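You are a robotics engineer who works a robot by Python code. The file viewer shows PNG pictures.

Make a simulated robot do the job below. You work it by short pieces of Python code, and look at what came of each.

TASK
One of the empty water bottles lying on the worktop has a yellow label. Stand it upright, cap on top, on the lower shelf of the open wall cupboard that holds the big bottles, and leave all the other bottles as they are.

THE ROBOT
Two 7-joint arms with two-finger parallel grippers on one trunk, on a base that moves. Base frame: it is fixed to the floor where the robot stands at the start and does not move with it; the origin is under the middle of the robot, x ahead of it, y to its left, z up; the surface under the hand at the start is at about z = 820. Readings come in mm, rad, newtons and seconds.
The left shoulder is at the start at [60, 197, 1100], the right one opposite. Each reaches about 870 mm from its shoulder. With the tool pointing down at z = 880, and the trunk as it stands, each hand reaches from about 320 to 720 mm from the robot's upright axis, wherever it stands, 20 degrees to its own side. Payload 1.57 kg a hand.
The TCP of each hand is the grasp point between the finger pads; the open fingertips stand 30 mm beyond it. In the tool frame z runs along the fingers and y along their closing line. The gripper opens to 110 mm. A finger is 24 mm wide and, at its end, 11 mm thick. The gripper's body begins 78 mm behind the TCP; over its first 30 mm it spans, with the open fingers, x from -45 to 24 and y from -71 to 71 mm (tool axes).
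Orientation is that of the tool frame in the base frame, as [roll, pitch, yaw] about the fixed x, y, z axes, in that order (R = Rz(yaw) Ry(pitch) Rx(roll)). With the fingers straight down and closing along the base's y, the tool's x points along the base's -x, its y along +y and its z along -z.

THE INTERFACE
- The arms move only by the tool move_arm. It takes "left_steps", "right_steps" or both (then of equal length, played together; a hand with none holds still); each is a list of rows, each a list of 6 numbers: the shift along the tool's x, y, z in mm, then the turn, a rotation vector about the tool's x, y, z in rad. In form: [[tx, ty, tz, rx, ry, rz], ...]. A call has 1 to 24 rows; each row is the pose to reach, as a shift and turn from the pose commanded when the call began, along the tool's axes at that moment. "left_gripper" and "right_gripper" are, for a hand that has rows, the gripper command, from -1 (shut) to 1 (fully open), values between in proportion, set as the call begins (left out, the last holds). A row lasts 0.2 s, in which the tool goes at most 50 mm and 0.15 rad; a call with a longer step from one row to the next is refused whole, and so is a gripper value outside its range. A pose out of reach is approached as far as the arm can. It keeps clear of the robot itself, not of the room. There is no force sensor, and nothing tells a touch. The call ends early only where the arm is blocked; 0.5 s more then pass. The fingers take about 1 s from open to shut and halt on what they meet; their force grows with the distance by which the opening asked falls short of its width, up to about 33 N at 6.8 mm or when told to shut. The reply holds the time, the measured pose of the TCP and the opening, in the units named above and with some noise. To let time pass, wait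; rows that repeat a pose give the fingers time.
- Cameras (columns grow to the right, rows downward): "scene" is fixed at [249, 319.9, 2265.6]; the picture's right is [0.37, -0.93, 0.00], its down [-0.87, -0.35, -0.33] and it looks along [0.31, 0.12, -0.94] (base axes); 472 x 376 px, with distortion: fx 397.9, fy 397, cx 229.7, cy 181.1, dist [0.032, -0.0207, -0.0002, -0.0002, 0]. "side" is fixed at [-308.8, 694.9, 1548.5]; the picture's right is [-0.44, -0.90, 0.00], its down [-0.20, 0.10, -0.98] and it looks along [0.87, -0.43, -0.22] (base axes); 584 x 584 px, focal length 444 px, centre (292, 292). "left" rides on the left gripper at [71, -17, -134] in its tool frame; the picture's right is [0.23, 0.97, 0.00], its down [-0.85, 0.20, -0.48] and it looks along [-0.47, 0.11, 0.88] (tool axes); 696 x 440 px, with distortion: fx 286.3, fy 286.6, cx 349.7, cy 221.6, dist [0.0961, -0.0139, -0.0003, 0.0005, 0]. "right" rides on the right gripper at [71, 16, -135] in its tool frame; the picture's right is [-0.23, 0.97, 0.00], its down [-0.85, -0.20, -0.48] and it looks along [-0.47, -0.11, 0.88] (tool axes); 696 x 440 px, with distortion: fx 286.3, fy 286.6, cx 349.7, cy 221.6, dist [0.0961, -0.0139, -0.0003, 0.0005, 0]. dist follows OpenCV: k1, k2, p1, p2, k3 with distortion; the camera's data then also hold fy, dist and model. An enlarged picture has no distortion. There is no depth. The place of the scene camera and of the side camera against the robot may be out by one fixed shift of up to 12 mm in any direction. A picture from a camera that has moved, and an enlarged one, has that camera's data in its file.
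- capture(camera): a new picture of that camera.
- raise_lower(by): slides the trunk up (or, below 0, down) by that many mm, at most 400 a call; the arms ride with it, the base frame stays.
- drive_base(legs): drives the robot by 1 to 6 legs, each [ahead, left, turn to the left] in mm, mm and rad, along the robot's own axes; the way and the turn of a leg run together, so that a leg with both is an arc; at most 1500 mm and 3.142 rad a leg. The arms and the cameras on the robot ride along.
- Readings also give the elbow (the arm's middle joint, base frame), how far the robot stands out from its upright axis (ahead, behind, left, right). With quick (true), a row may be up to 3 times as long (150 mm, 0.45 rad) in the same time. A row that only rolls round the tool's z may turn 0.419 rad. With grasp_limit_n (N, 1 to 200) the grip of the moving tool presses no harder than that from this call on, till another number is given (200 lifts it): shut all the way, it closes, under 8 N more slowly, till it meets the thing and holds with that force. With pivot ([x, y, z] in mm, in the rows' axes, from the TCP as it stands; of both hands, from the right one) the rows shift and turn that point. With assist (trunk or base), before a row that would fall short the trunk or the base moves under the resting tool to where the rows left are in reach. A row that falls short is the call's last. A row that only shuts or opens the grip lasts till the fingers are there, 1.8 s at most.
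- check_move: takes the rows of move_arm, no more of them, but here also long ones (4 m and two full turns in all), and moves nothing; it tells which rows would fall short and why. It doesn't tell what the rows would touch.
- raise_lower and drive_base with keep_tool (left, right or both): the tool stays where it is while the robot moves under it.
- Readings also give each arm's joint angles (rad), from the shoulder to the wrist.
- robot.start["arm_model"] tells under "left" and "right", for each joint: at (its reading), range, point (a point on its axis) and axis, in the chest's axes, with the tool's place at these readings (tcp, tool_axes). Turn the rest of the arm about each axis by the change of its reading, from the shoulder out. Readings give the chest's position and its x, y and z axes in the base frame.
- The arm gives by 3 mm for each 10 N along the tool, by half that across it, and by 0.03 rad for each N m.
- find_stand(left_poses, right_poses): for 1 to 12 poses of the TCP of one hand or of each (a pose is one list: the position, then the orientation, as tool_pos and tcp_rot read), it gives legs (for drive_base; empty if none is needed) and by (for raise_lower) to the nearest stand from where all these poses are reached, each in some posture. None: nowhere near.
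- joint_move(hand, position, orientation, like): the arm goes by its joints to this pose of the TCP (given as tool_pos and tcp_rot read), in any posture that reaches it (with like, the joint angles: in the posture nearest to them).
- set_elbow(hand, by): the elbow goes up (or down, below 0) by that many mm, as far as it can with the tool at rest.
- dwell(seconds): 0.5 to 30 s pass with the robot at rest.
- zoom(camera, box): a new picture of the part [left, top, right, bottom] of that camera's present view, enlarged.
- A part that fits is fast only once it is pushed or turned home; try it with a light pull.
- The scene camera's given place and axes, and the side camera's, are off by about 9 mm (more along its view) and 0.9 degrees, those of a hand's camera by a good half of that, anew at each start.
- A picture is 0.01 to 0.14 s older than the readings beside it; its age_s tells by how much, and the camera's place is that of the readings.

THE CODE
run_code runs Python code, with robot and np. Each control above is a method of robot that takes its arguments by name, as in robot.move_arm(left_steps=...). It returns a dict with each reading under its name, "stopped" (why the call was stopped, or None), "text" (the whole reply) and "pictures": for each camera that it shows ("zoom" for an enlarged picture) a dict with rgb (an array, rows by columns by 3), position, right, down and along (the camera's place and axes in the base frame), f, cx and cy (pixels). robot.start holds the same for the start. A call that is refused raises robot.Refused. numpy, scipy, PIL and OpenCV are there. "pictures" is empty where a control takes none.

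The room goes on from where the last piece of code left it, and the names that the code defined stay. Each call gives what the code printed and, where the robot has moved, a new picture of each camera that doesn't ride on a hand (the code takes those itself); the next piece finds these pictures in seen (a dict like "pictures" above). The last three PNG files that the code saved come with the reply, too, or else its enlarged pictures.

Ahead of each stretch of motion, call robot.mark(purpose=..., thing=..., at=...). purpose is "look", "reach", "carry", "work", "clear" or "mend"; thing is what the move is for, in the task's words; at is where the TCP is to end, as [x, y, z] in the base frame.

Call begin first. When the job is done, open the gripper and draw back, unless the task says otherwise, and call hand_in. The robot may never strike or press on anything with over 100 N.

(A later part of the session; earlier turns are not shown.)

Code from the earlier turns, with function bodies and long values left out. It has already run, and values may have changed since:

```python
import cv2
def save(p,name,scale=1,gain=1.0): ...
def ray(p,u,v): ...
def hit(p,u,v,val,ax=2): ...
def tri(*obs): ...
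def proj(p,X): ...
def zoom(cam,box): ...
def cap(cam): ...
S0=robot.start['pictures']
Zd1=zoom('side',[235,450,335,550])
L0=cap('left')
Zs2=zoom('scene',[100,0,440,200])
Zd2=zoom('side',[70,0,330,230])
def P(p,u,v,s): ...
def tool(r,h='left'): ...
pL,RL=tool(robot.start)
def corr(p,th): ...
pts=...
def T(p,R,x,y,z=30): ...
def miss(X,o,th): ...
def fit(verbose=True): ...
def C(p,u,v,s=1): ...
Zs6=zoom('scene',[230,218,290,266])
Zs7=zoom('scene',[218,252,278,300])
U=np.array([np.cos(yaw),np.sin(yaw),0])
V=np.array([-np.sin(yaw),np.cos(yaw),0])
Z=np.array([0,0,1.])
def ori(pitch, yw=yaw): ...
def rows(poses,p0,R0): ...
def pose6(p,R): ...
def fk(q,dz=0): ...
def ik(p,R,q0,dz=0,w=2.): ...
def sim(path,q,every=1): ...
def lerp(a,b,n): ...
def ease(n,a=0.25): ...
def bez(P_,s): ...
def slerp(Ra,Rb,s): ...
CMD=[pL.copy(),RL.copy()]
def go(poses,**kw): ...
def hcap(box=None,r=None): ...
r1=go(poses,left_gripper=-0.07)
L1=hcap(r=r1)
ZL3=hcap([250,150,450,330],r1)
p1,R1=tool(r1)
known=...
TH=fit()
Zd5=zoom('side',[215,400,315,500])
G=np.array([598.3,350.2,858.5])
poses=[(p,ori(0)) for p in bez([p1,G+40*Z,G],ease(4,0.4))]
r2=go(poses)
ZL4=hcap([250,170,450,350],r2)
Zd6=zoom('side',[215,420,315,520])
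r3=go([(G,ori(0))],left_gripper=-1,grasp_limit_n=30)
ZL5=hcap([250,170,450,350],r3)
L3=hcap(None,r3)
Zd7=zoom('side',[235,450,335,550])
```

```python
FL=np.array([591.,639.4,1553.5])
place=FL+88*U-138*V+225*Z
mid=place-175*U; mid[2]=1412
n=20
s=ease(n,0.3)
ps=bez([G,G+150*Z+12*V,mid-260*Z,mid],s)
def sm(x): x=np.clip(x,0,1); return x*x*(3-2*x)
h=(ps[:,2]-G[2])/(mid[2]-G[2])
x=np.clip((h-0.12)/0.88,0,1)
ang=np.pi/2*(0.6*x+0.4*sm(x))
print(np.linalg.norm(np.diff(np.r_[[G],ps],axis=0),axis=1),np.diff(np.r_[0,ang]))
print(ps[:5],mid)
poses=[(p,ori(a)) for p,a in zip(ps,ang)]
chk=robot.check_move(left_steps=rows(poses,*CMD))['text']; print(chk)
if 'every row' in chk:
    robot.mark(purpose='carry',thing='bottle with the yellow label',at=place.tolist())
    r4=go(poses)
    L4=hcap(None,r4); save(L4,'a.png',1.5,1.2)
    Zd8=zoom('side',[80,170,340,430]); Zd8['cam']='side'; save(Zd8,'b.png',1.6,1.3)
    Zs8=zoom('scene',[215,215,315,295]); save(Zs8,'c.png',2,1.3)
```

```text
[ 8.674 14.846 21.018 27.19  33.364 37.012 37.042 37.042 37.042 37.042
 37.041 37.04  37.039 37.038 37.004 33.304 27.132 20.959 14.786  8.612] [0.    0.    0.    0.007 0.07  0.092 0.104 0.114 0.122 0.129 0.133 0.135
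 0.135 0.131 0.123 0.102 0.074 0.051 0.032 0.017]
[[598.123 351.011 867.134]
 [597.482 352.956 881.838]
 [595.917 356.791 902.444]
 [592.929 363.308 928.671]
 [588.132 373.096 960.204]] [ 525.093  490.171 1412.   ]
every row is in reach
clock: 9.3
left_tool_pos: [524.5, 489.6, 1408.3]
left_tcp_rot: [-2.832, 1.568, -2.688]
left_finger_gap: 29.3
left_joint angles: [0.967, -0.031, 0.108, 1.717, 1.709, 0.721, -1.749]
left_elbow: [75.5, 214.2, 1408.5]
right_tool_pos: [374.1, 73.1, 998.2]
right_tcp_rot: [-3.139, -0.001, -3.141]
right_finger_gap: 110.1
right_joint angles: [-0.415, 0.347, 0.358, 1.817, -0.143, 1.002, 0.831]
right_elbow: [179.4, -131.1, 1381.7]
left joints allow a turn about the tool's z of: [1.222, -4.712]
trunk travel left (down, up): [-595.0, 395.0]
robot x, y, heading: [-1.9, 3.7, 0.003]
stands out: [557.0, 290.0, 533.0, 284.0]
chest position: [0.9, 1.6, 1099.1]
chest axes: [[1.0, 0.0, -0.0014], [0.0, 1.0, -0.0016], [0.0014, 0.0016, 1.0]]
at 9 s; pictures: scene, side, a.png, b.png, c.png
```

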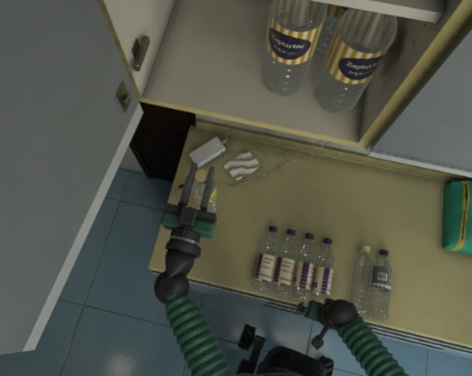

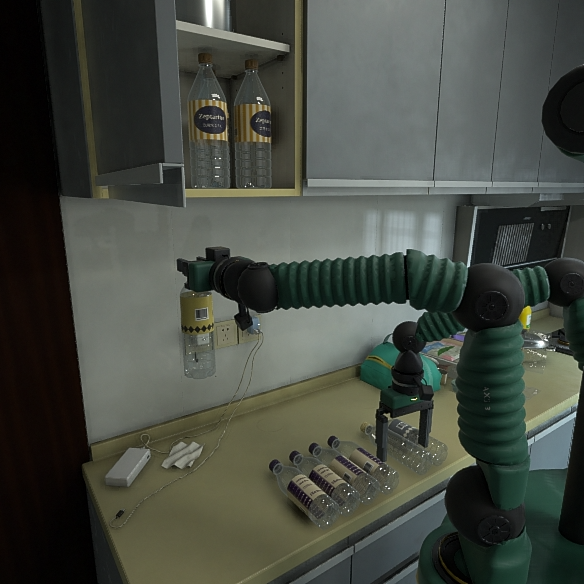

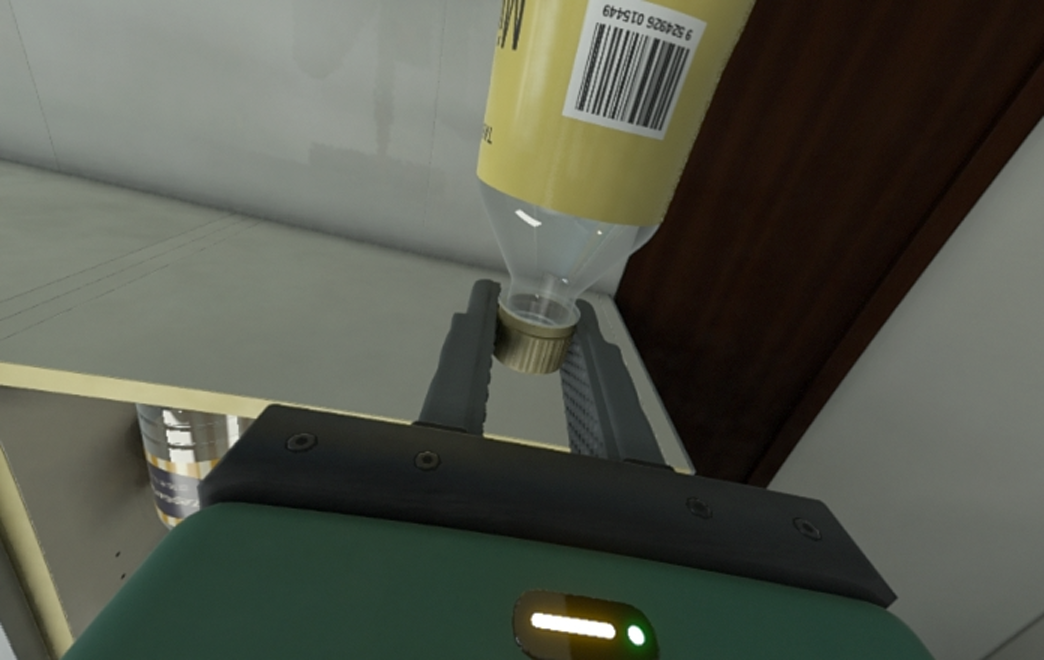

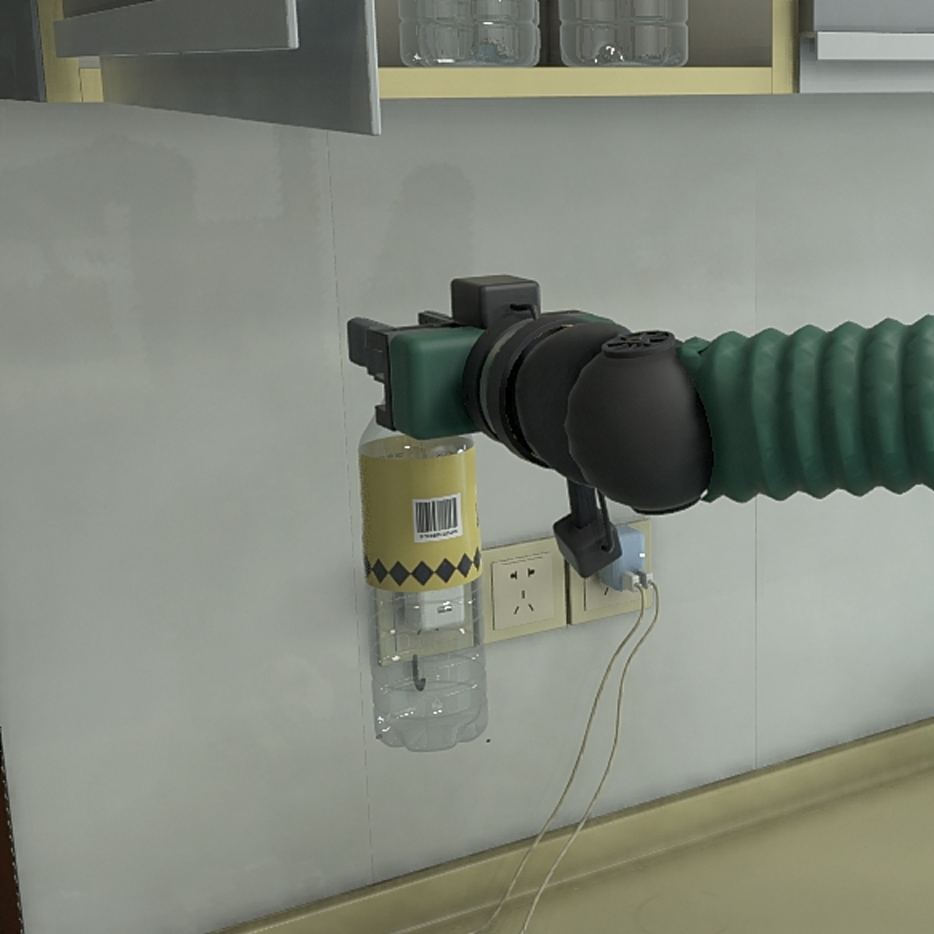

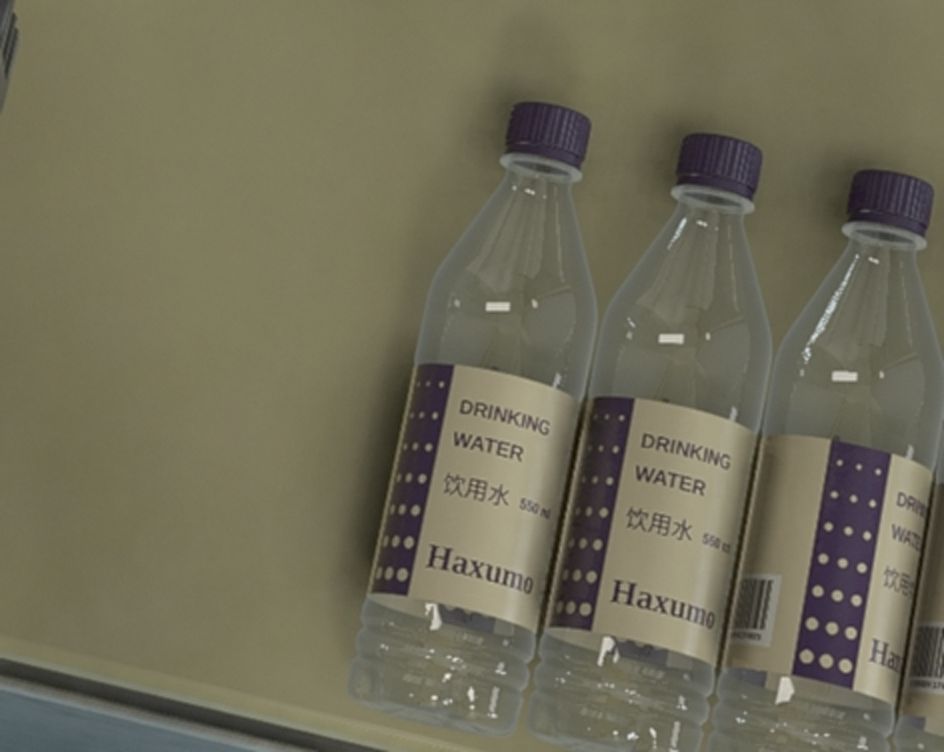

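```python
p3,R3=tool(r3); p4,R4=tool(r4)
bot=hit(*C(Zs7,372,582,2),850.5); print('bottom',bot,R3.T@(bot-p3))
Et=R3.T@(np.array([500.2,324.2,879.8])-p3); Ft=R3.T@(np.array([523.5,327.8,879.1])-p3)
q=corr(Zd8,TH)
print('E pred',proj(q,p4+R4@Et)*1.6,'F pred',proj(q,p4+R4@Ft)*1.6)
bt=R3.T@(bot-p3)
print('bottom centre, near rim',proj(q,p4+R4@bt)*1.6,proj(q,p4+R4@(bt+[0,12,-22]))*1.6, 'L/R',proj(q,p4+R4@(bt+[-10,31,7]))*1.6,proj(q,p4+R4@(bt+[-10,-31,-7]))*1.6)
print('underside front edge from hand cam',[hit(*C(L4,u,v,1.5),1536).round(1) for u,v in [(2,364),(270,399),(690,468)]])
print('door inner bottom edge', [hit(*C(S0['scene'],u,v,2),1538).round(1) for u,v in [(68,700),(287,225)]])
print('shelf FL',hit(*C(Zs2,116,317,2),1553.5))
Zd9=zoom('side',[160,270,240,390]); Zd9['cam']='side'; save(Zd9,'a.png',1.6,1.3)
q=corr(Zd9,TH)
print('E pred',proj(q,p4+R4@Et)*1.6,'F pred',proj(q,p4+R4@Ft)*1.6,proj(q,p4+R4@bt)*1.6,proj(q,p4+R4@(bt+[0,6,-24]))*1.6)
```

```text
bottom [377.026 317.131 850.5  ] [223.32   -0.56    6.201]
E pred [458.812 531.129] F pred [455.781 489.151]
bottom centre, near rim [430.309 728.451] [426.341 746.394] L/R [373.045 720.916] [484.257 703.624]
underside front edge from hand cam [array([ 649.1,  228.9, 1536. ]), array([ 633.1,  363.7, 1536. ]), array([ 593.5,  654.1, 1536. ])]
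door inner bottom edge [array([ 100.7,  604.6, 1538. ]), array([ 570.3,  630. , 1538. ])]
shelf FL [ 591.208  639.995 1553.5  ]
E pred [526.827 372.26 ] F pred [520.26  281.313] [465.074 799.765] [481.35  835.581]
at 9 s; pictures: a.png
```

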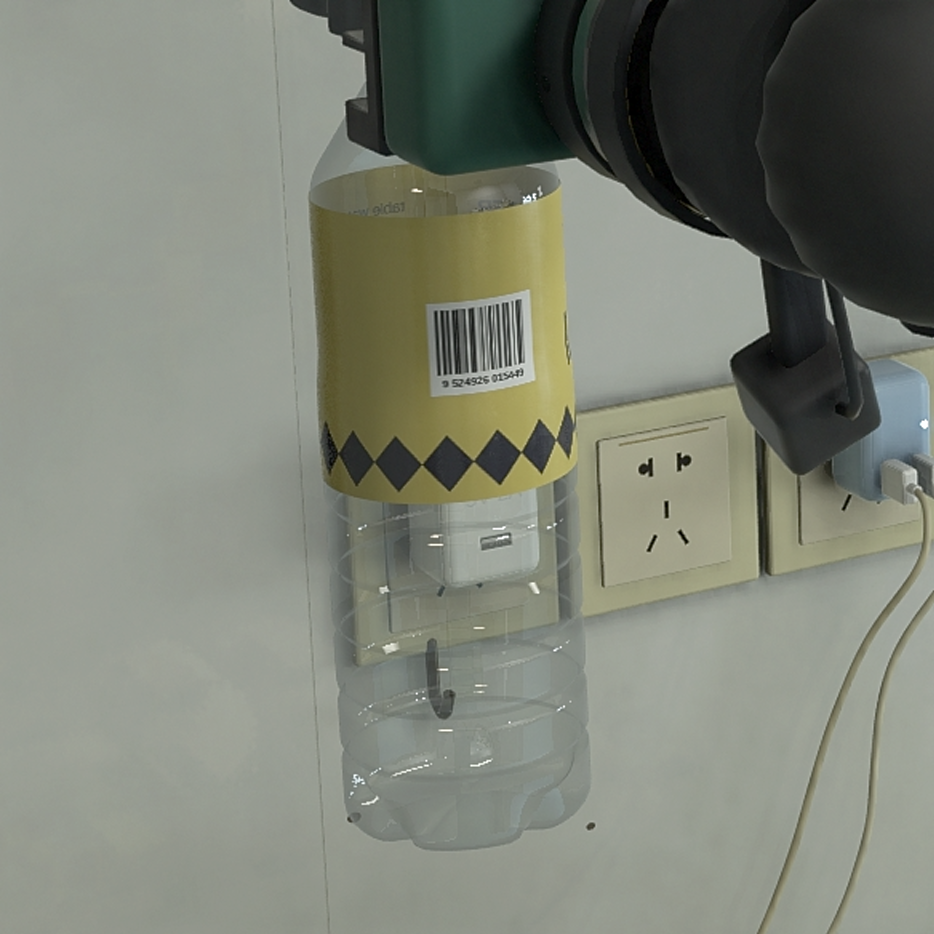

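```python
known+=[(p4+R4@Et,P(Zd9,535,381,1.6)),(p4+R4@Ft,P(Zd9,530,290,1.6))]
TH=fit(False)
print('shelf',tri(C(Zs2,720,441,2),C(Zd2,807,679,1.6)),'upper',tri(C(Zs2,935,108,2),C(Zd2,788,187,1.6)))
r5=robot.raise_lower(by=390); print(r5['text'])
p5,R5=tool(r5)
L5=hcap(None,r5); save(L5,'a.png',1.5,1.2)
Zd10=zoom('side',[70,0,330,230]); Zd10['cam']='side'; save(Zd10,'b.png',1.6,1.5)
Zs10=zoom('scene',[60,0,360,240]); Zs10['cam']='scene'; save(Zs10,'c.png',2,1.3)
```

```text
shelf (array([ 657.3,  205.3, 1553.6]), [0.5, 0.5]) upper (array([ 679. ,  207.9, 1857.8]), [0.2, 0.2])
clock: 14.5
left_tool_pos: [524.0, 489.8, 1797.3]
left_tcp_rot: [-2.893, 1.569, -2.746]
left_finger_gap: 29.3
left_joint angles: [1.045, -0.033, 0.183, 1.721, 1.71, 0.726, -1.751]
left_elbow: [76.8, 217.2, 1799.3]
right_tool_pos: [373.0, 74.7, 1388.6]
right_tcp_rot: [-3.139, -0.001, -3.141]
right_finger_gap: 110.1
right_joint angles: [-0.414, 0.347, 0.361, 1.82, -0.143, 1.0, 0.833]
right_elbow: [180.4, -132.1, 1772.2]
trunk travel left (down, up): [-985.0, 5.0]
robot x, y, heading: [-1.9, 3.7, 0.003]
stands out: [557.0, 290.0, 534.0, 283.0]
chest position: [2.5, 2.9, 1488.5]
chest axes: [[1.0, 0.0, -0.0015], [0.0, 1.0, -0.0015], [0.0015, 0.0015, 1.0]]
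at 15 s; pictures: scene, side, a.png, b.png, c.png
```

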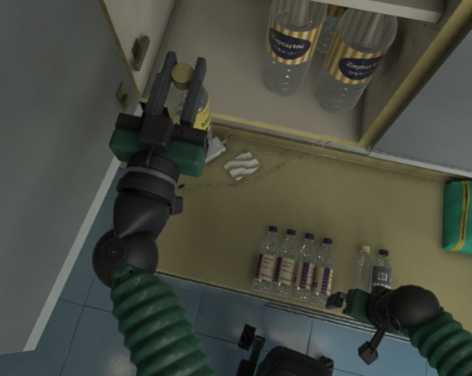

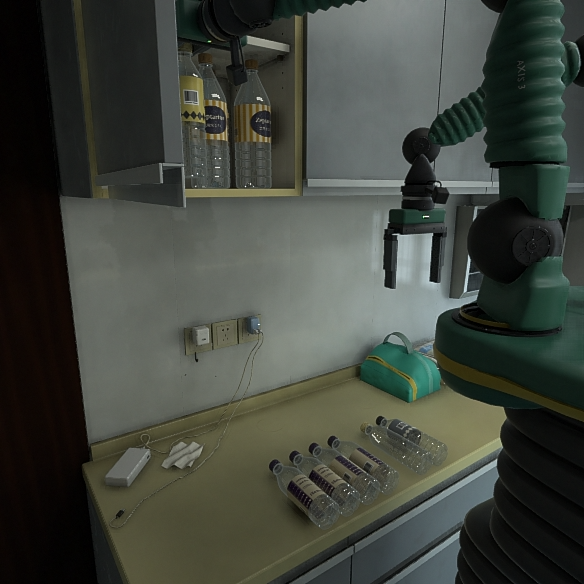

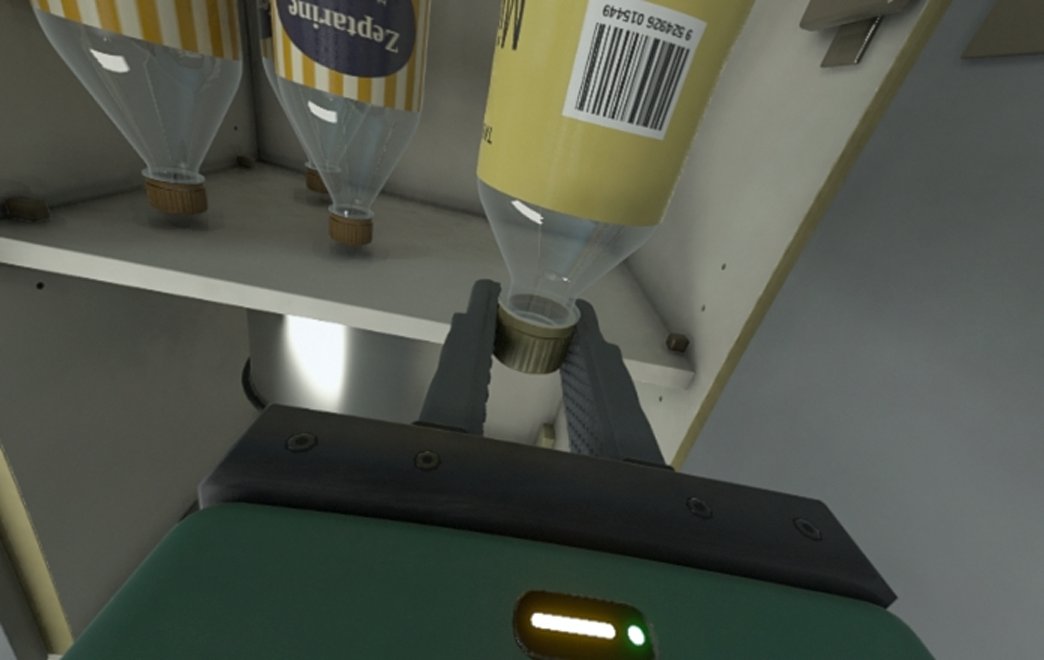

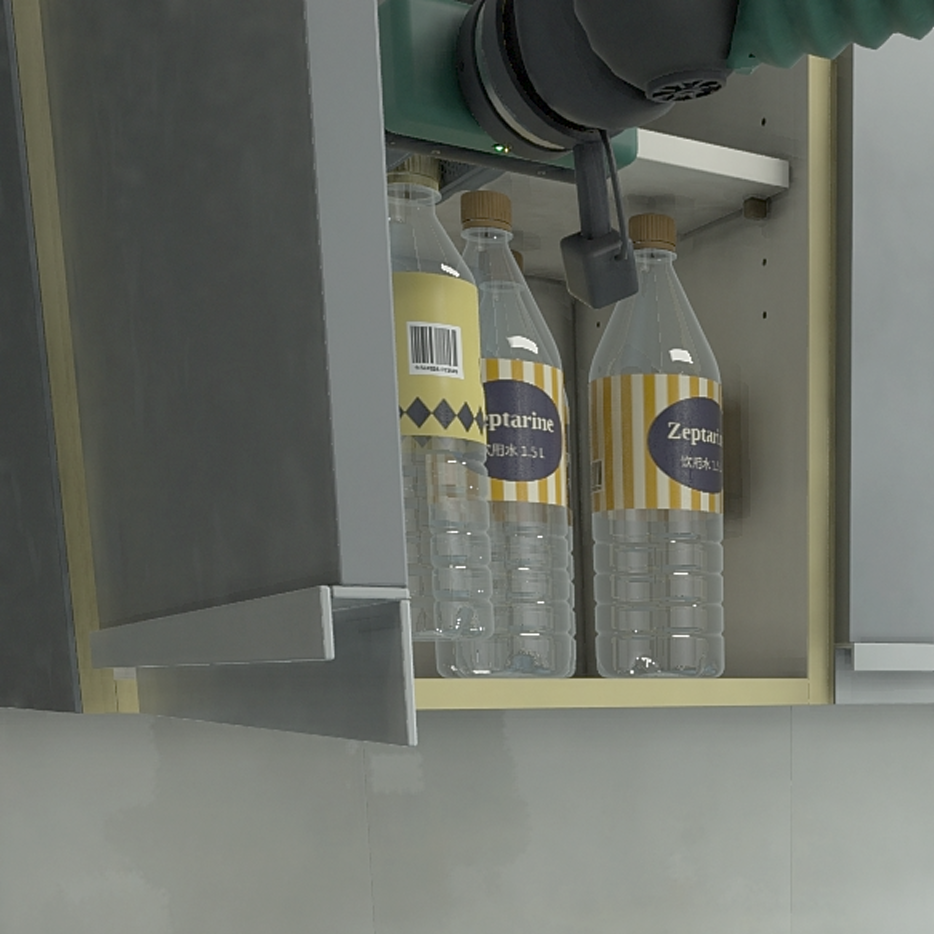

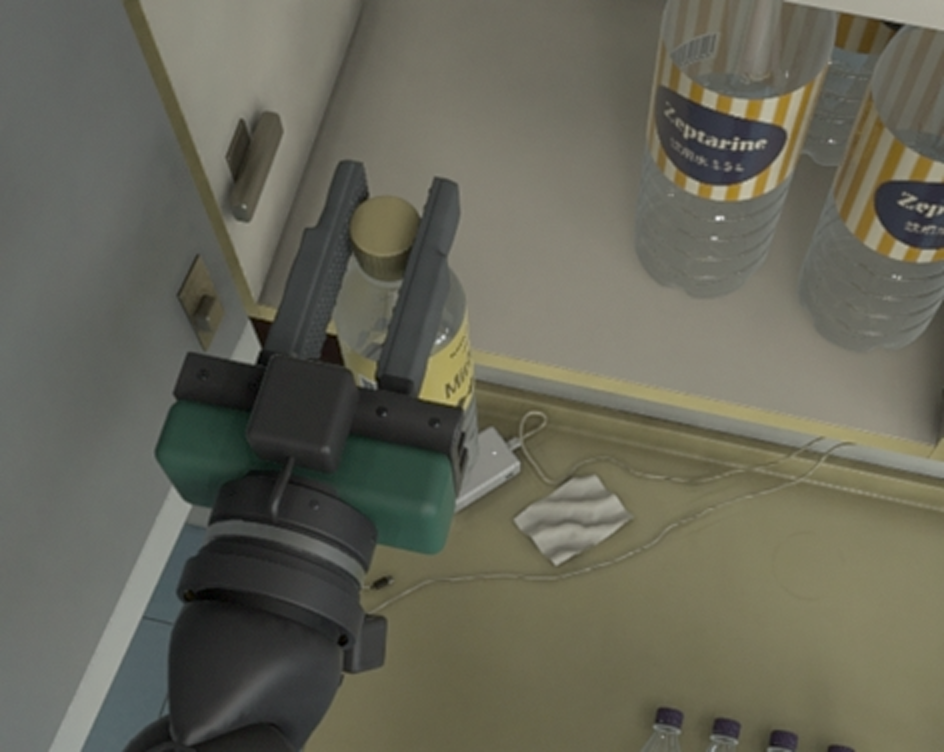

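```python
Zd11=zoom('side',[165,120,265,220]); Zd11['cam']='side'; save(Zd11,'a.png',1.6,1.6)
q=corr(Zd11,TH)
print('cam',q['position'])
print('foot pred',proj(q,p5+R5@[224.3,0,6])*1.6)
for v in (-200,-250,-300): print('shelf edge',proj(q,FL+v*V)*1.6)
for dz in (0,10,20,30): print(dz,proj(q,p5+R5@[224.3+dz,0,6])*1.6)
print('place seen at',proj(corr(Zd10,TH),place)*1.6)
```

```text
cam [-317.996  702.636 1563.852]
foot pred [227.8   558.864]
shelf edge [349.432 653.06 ]
shelf edge [550.65  651.028]
shelf edge [740.493 649.111]
0 [227.8   558.864]
10 [230.736 610.456]
20 [233.656 661.758]
30 [236.559 712.771]
place seen at [291.458 279.317]
at 15 s; pictures: a.png
```

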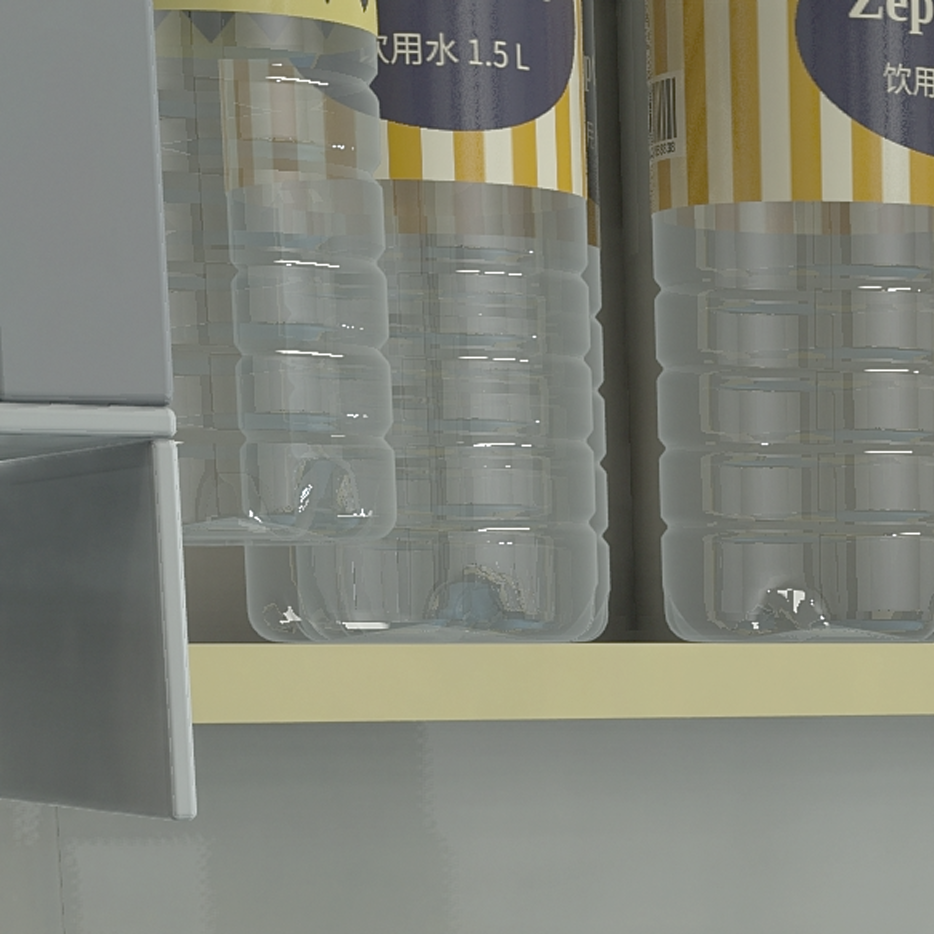

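```python
CMD[0]=p5.copy()
place=p5+176*U; place[2]=1778.1
above=place+5*Z
ps=bez([p5,p5+150*U,above+8*Z,above],ease(8,0.35))
print(ps)
poses=[(p,ori(np.pi/2)) for p in ps]
chk=robot.check_move(left_steps=rows(poses,*CMD))['text']; print(chk)
if 'every row' in chk:
    robot.mark(purpose='carry',thing='bottle with the yellow label',at=place.tolist())
    r6=go(poses); p6,R6=tool(r6); print(R6)
    L6=hcap(None,r6); save(L6,'a.png',1.5,1.2)
    Zs11=zoom('scene',[100,0,360,200]); Zs11['cam']='scene'; save(Zs11,'c.png',2,1.3)
```

```text
[[ 533.766  491.242 1797.291]
 [ 554.123  494.248 1797.206]
 [ 583.023  498.516 1796.893]
 [ 612.673  502.894 1796.24 ]
 [ 642.306  507.27  1795.029]
 [ 671.096  511.521 1792.719]
 [ 691.035  514.466 1788.95 ]
 [ 698.112  515.511 1783.1  ]]
every row is in reach
clock: 17.5
left_tool_pos: [697.5, 515.3, 1782.5]
left_tcp_rot: [-2.868, 1.569, -2.721]
left_finger_gap: 29.3
left_joint angles: [0.766, 0.48, 0.246, 1.098, 1.443, 0.401, -1.555]
left_elbow: [191.8, 315.0, 1747.7]
right_tool_pos: [374.0, 75.7, 1388.4]
right_tcp_rot: [-3.139, -0.001, -3.141]
right_finger_gap: 110.1
right_joint angles: [-0.412, 0.344, 0.361, 1.822, -0.143, 1.002, 0.833]
right_elbow: [179.5, -128.8, 1770.9]
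left joints allow a turn about the tool's z of: [1.396, -4.538]
trunk travel left (down, up): [-985.0, 5.0]
robot x, y, heading: [-1.9, 3.7, 0.003]
stands out: [730.0, 290.0, 559.0, 283.0]
chest position: [2.2, 2.1, 1488.5]
chest axes: [[1.0, 0.0, -0.0018], [0.0, 1.0, -0.0019], [0.0018, 0.0019, 1.0]]
[[-0.002 -0.146  0.989]
 [-0.001  0.989  0.146]
 [-1.    -0.    -0.002]]
at 18 s; pictures: scene, side, a.png, c.png
```

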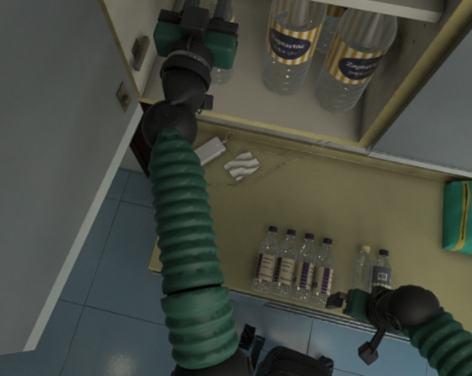

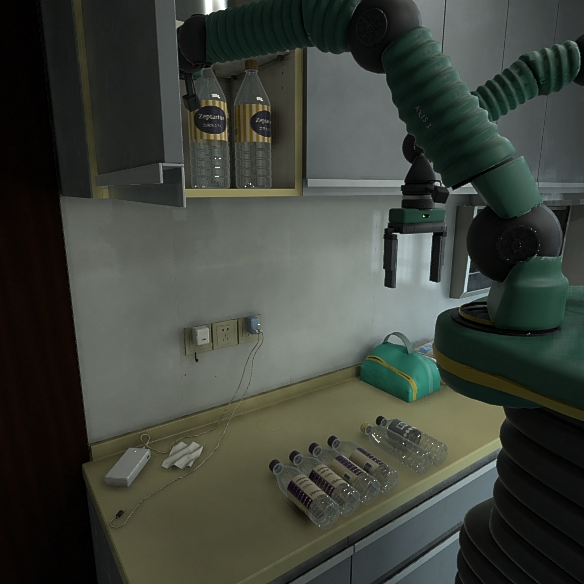

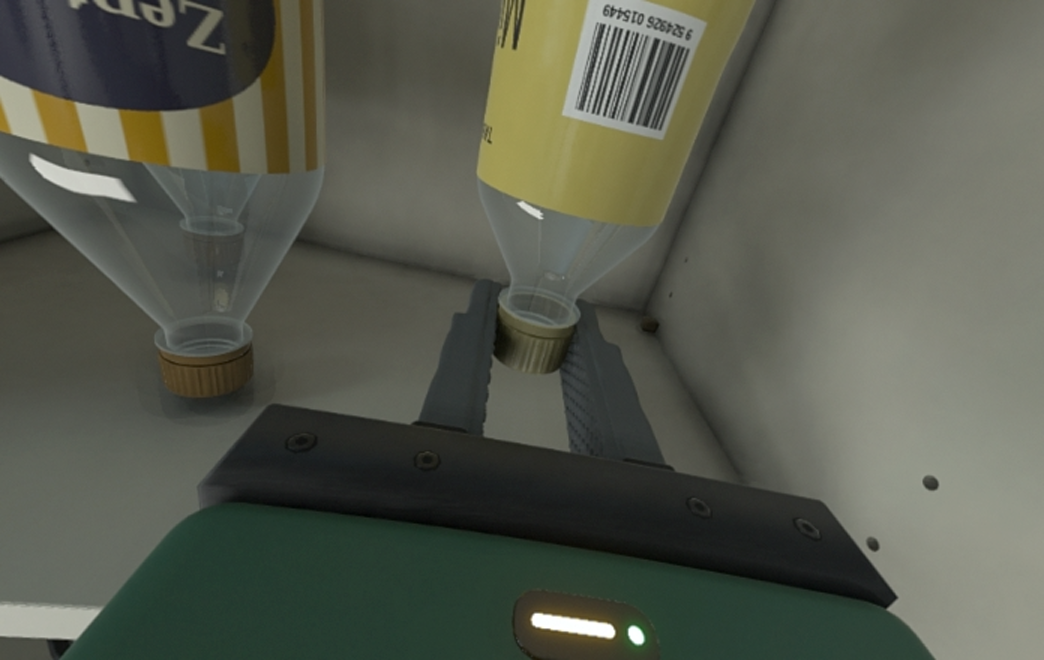

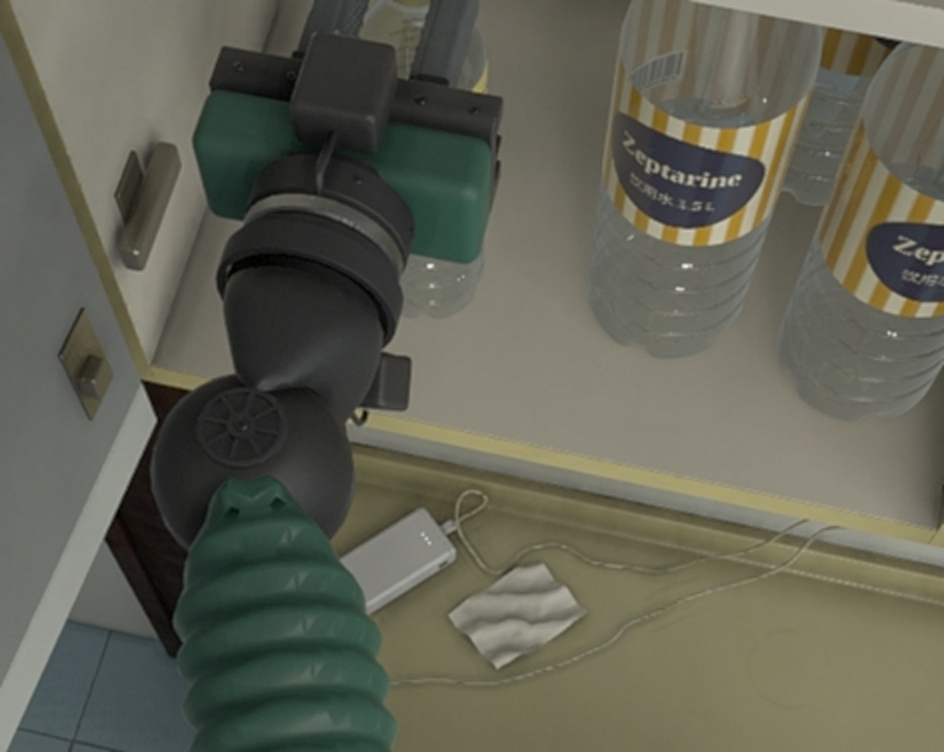

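```python
c=CMD[0].copy()
r7=go([(c-3.2*Z,ori(np.pi/2)),(c-5.4*Z,ori(np.pi/2))]); p7,R7=tool(r7); print(R7)
L7=hcap(None,r7); save(L7,'a.png',1.5,1.2)
Zs12=zoom('scene',[190,45,260,100]); save(Zs12,'b.png',2,1.3)
def shift(a,b,box):
    x0,y0,x1,y1=box
    g=lambda p:cv2.cvtColor(p['rgb'],cv2.COLOR_RGB2GRAY)[y0:y1,x0:x1].astype(np.float32)
    return cv2.phaseCorrelate(g(a),g(b))
print(shift(L6,L7,(360,0,490,110)),shift(L6,L7,(0,0,230,280)))
```

```text
clock: 18.4
left_tool_pos: [697.4, 515.4, 1778.1]
left_tcp_rot: [-2.932, 1.568, -2.786]
left_finger_gap: 29.3
left_joint angles: [0.775, 0.478, 0.258, 1.112, 1.47, 0.398, -1.59]
left_elbow: [191.6, 312.6, 1751.8]
right_tool_pos: [374.4, 75.7, 1388.3]
right_tcp_rot: [-3.139, -0.001, -3.141]
right_finger_gap: 110.1
right_joint angles: [-0.412, 0.344, 0.361, 1.822, -0.143, 1.002, 0.833]
right_elbow: [179.5, -128.8, 1770.9]
left joints allow a turn about the tool's z of: [1.396, -4.538]
trunk travel left (down, up): [-985.0, 5.0]
robot x, y, heading: [-1.9, 3.7, 0.003]
stands out: [731.0, 290.0, 559.0, 283.0]
chest position: [2.6, 2.1, 1488.5]
chest axes: [[1.0, 0.0, -0.0021], [0.0, 1.0, -0.002], [0.0021, 0.002, 1.0]]
[[-0.003 -0.145  0.989]
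 [-0.001  0.989  0.145]
 [-1.    -0.001 -0.003]]
((0.5124437315744927, -0.027007638404370482), 0.9888938446986822) ((-0.4127212563294478, 0.49349189910259383), 0.12099981683271903)
at 18 s; pictures: scene, side, a.png, b.png
```

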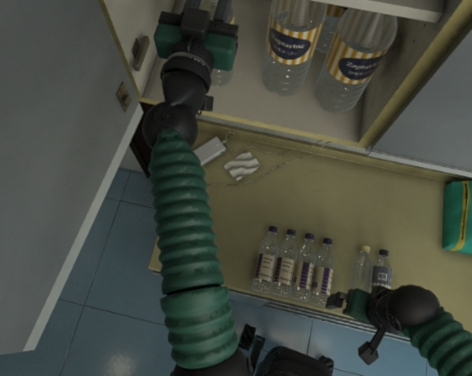

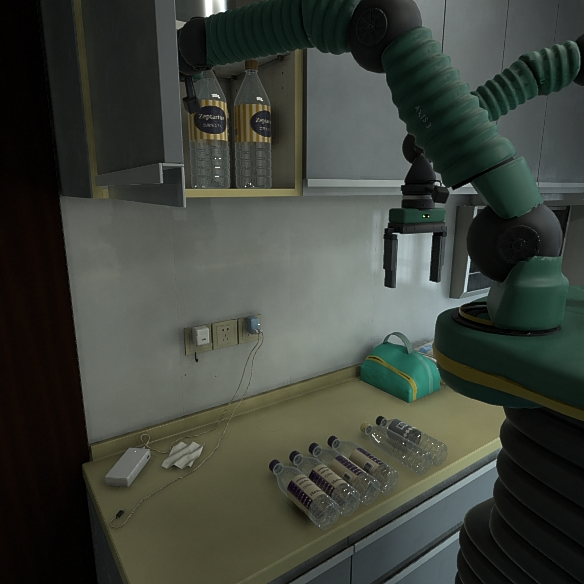

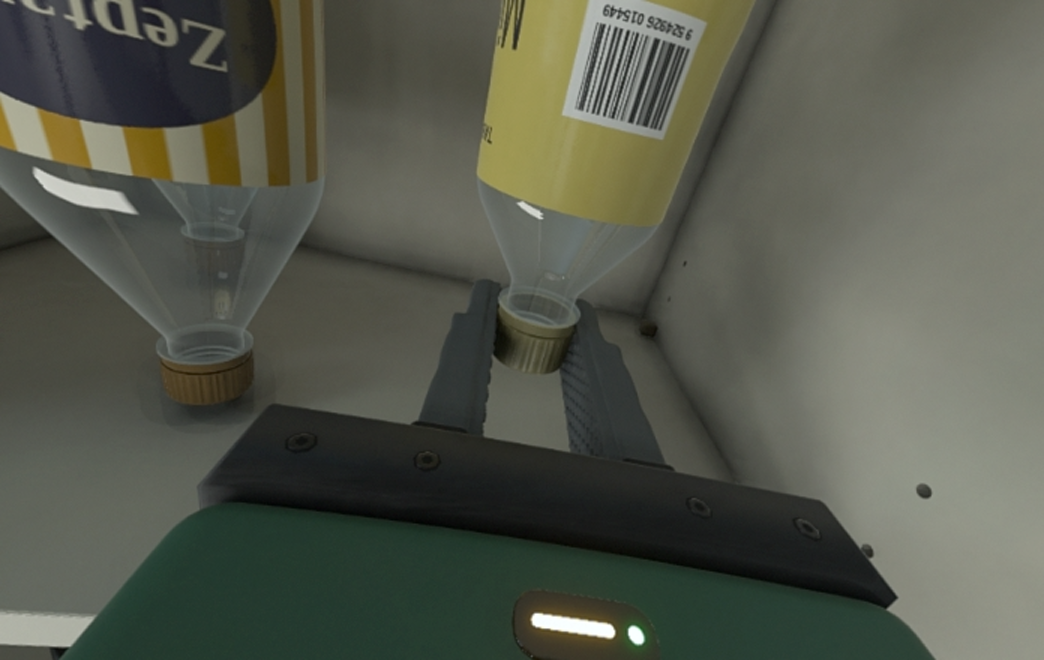

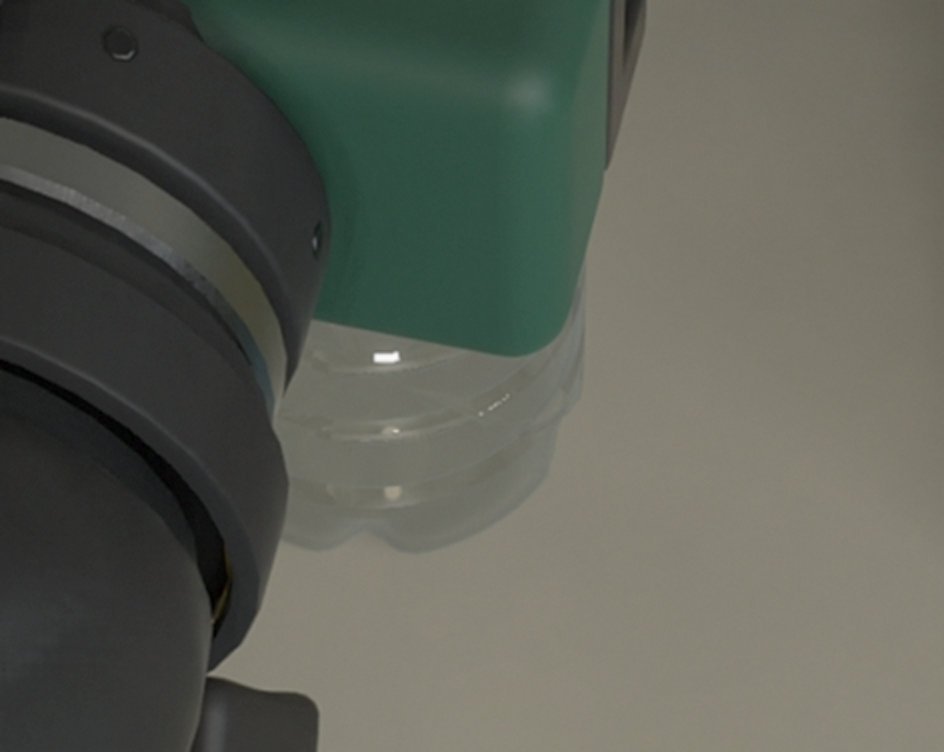

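```python
back=CMD[0]-190*U+6*Z
robot.mark(purpose='clear',thing='bottle with the yellow label',at=back.tolist())
r8=go([(CMD[0].copy(),ori(np.pi/2))],left_gripper=0.45)
L8=hcap(None,r8); save(L8,'a.png',1.5,1.2)
print(shift(L7,L8,(360,0,490,110)))
```

```text
clock: 19.2
left_tool_pos: [698.2, 514.8, 1778.2]
left_tcp_rot: [-0.311, 1.567, -0.163]
left_finger_gap: 79.9
left_joint angles: [0.784, 0.476, 0.271, 1.122, 1.496, 0.394, -1.621]
left_elbow: [188.4, 311.4, 1750.1]
right_tool_pos: [374.4, 75.6, 1388.3]
right_tcp_rot: [-3.139, -0.001, -3.141]
right_finger_gap: 110.1
right_joint angles: [-0.412, 0.344, 0.361, 1.822, -0.143, 1.002, 0.833]
right_elbow: [179.5, -128.8, 1770.9]
left joints allow a turn about the tool's z of: [1.396, -4.538]
trunk travel left (down, up): [-985.0, 5.0]
robot x, y, heading: [-1.9, 3.7, 0.003]
stands out: [734.0, 290.0, 570.0, 283.0]
chest position: [2.6, 2.0, 1488.5]
chest axes: [[1.0, 0.0, -0.0021], [0.0, 1.0, -0.0019], [0.0021, 0.0019, 1.0]]
((1.653028287743851, -3.7877003974435652), 0.5854348566502701)
at 19 s; pictures: scene, side, a.png
```

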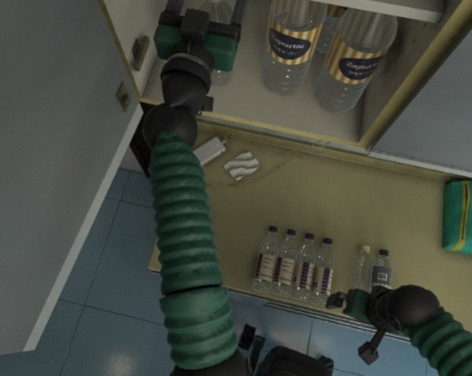

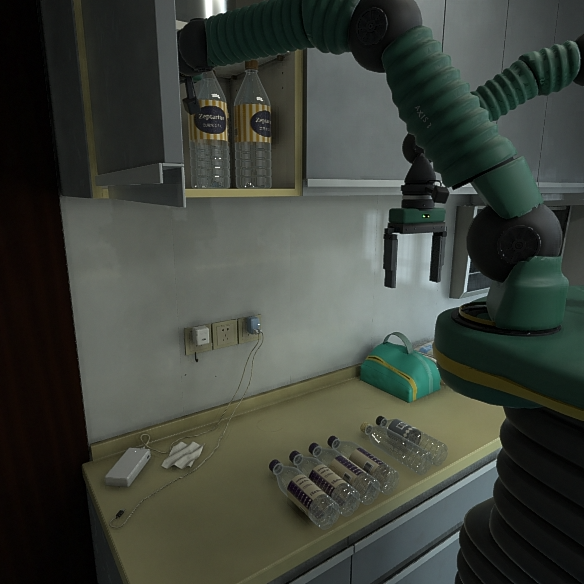

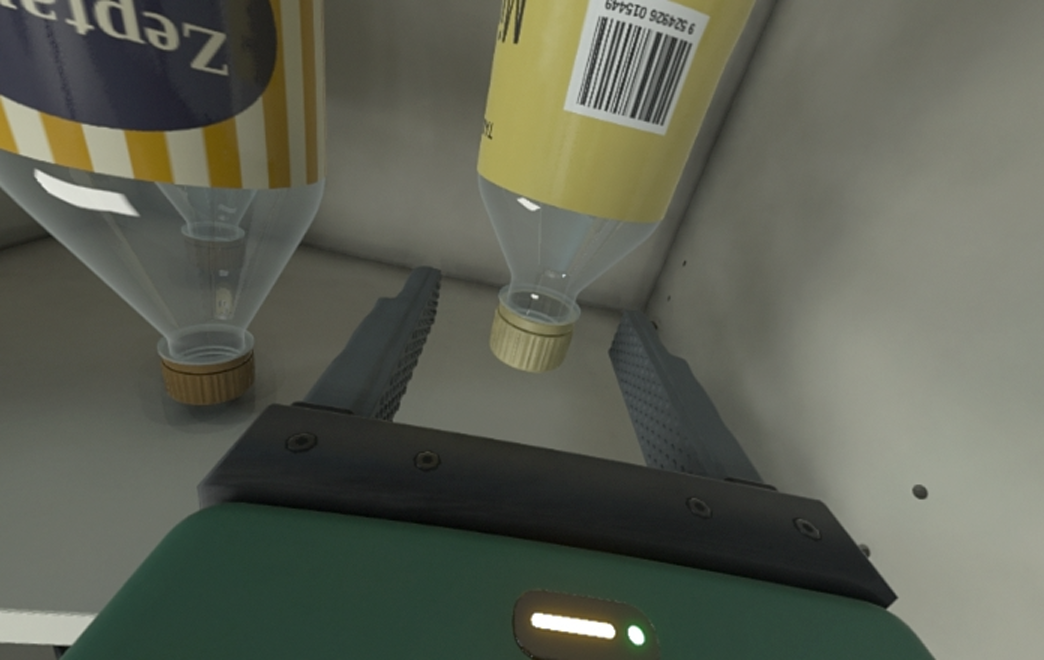

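```python
c=CMD[0].copy()
poses=[(c+(back-c)*t,ori(np.pi/2)) for t in ease(6,0.35)]
r9=go(poses,left_gripper=1)
L9=hcap(None,r9); save(L9,'a.png',1.5,1.2)
Zs13=zoom('scene',[100,0,440,200]); save(Zs13,'b.png',2,1.3)
Zs14=zoom('scene',[200,200,420,340]); save(Zs14,'c.png',2,1.3)
```

```text
clock: 20.9
left_tool_pos: [509.6, 488.5, 1784.5]
left_tcp_rot: [-0.425, 1.567, -0.28]
left_finger_gap: 109.8
left_joint angles: [1.072, -0.065, 0.178, 1.798, 1.765, 0.764, -1.815]
left_elbow: [68.9, 206.2, 1802.4]
right_tool_pos: [373.5, 75.7, 1388.5]
right_tcp_rot: [-3.139, -0.001, -3.141]
right_finger_gap: 110.1
right_joint angles: [-0.414, 0.349, 0.361, 1.815, -0.145, 1.004, 0.833]
right_elbow: [183.6, -131.5, 1770.5]
left joints allow a turn about the tool's z of: [1.047, -4.712]
trunk travel left (down, up): [-985.0, 5.0]
robot x, y, heading: [-1.9, 3.7, 0.003]
stands out: [548.0, 290.0, 558.0, 284.0]
chest position: [0.9, 2.1, 1488.5]
chest axes: [[1.0, 0.0, -0.0007], [0.0, 1.0, -0.0013], [0.0007, 0.0013, 1.0]]
at 21 s; pictures: scene, side, a.png, b.png, c.png
```

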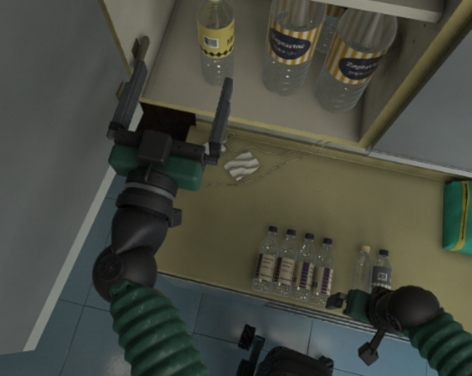

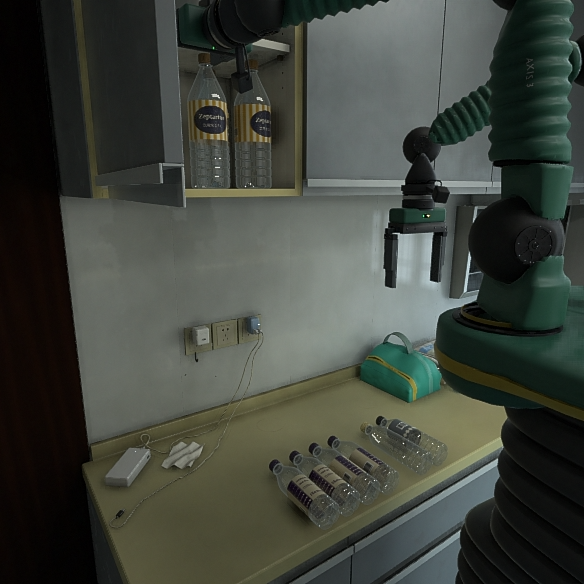

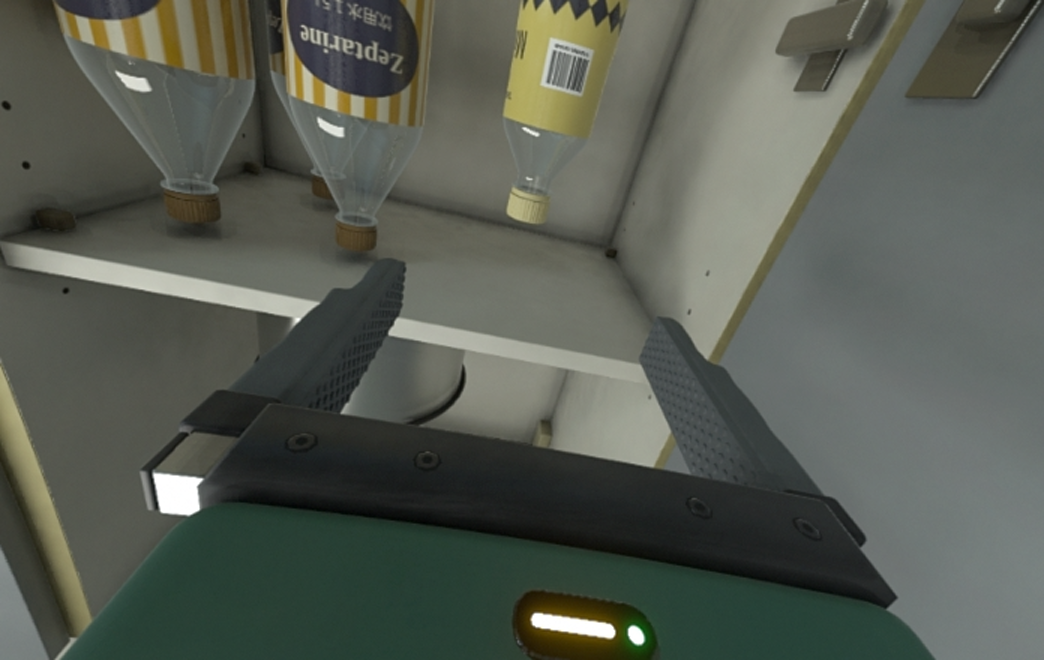

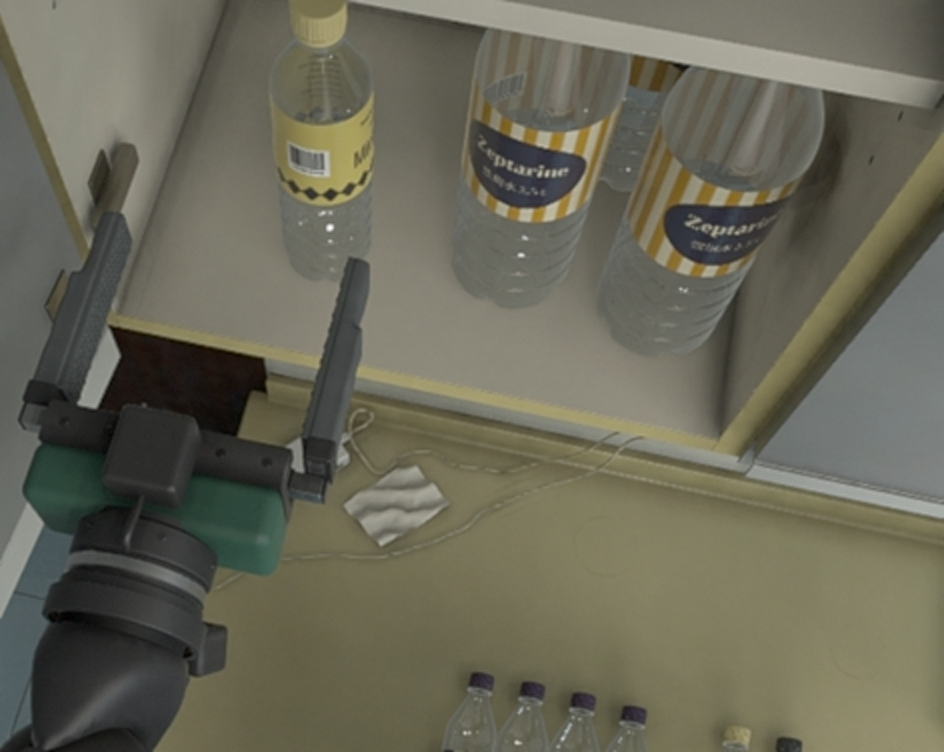

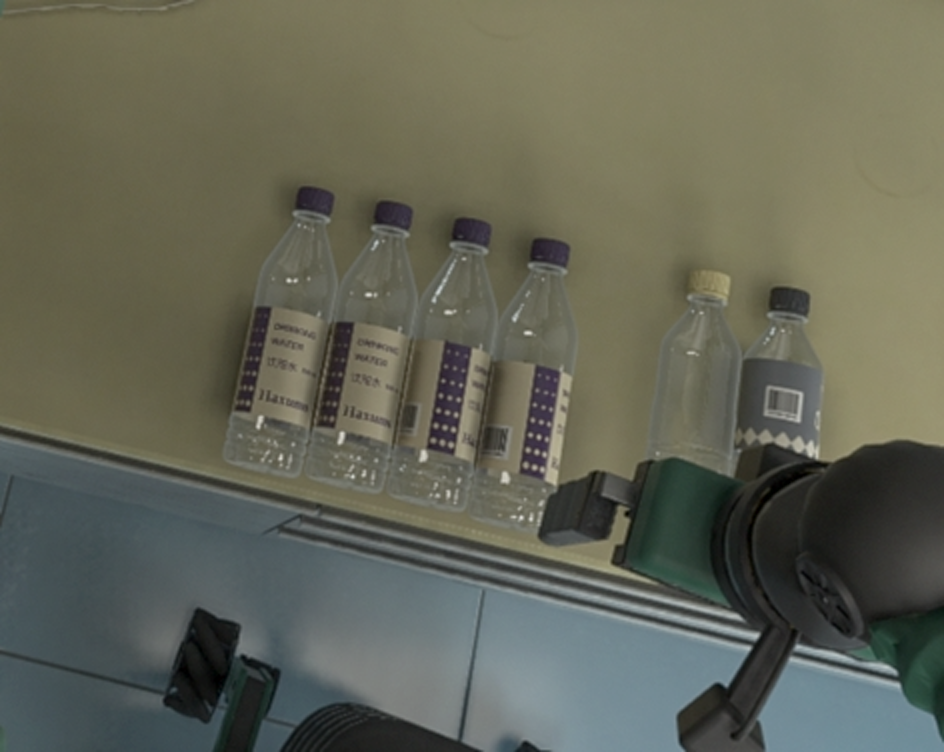

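Request:
hand_in()

```text
Handed in.
```

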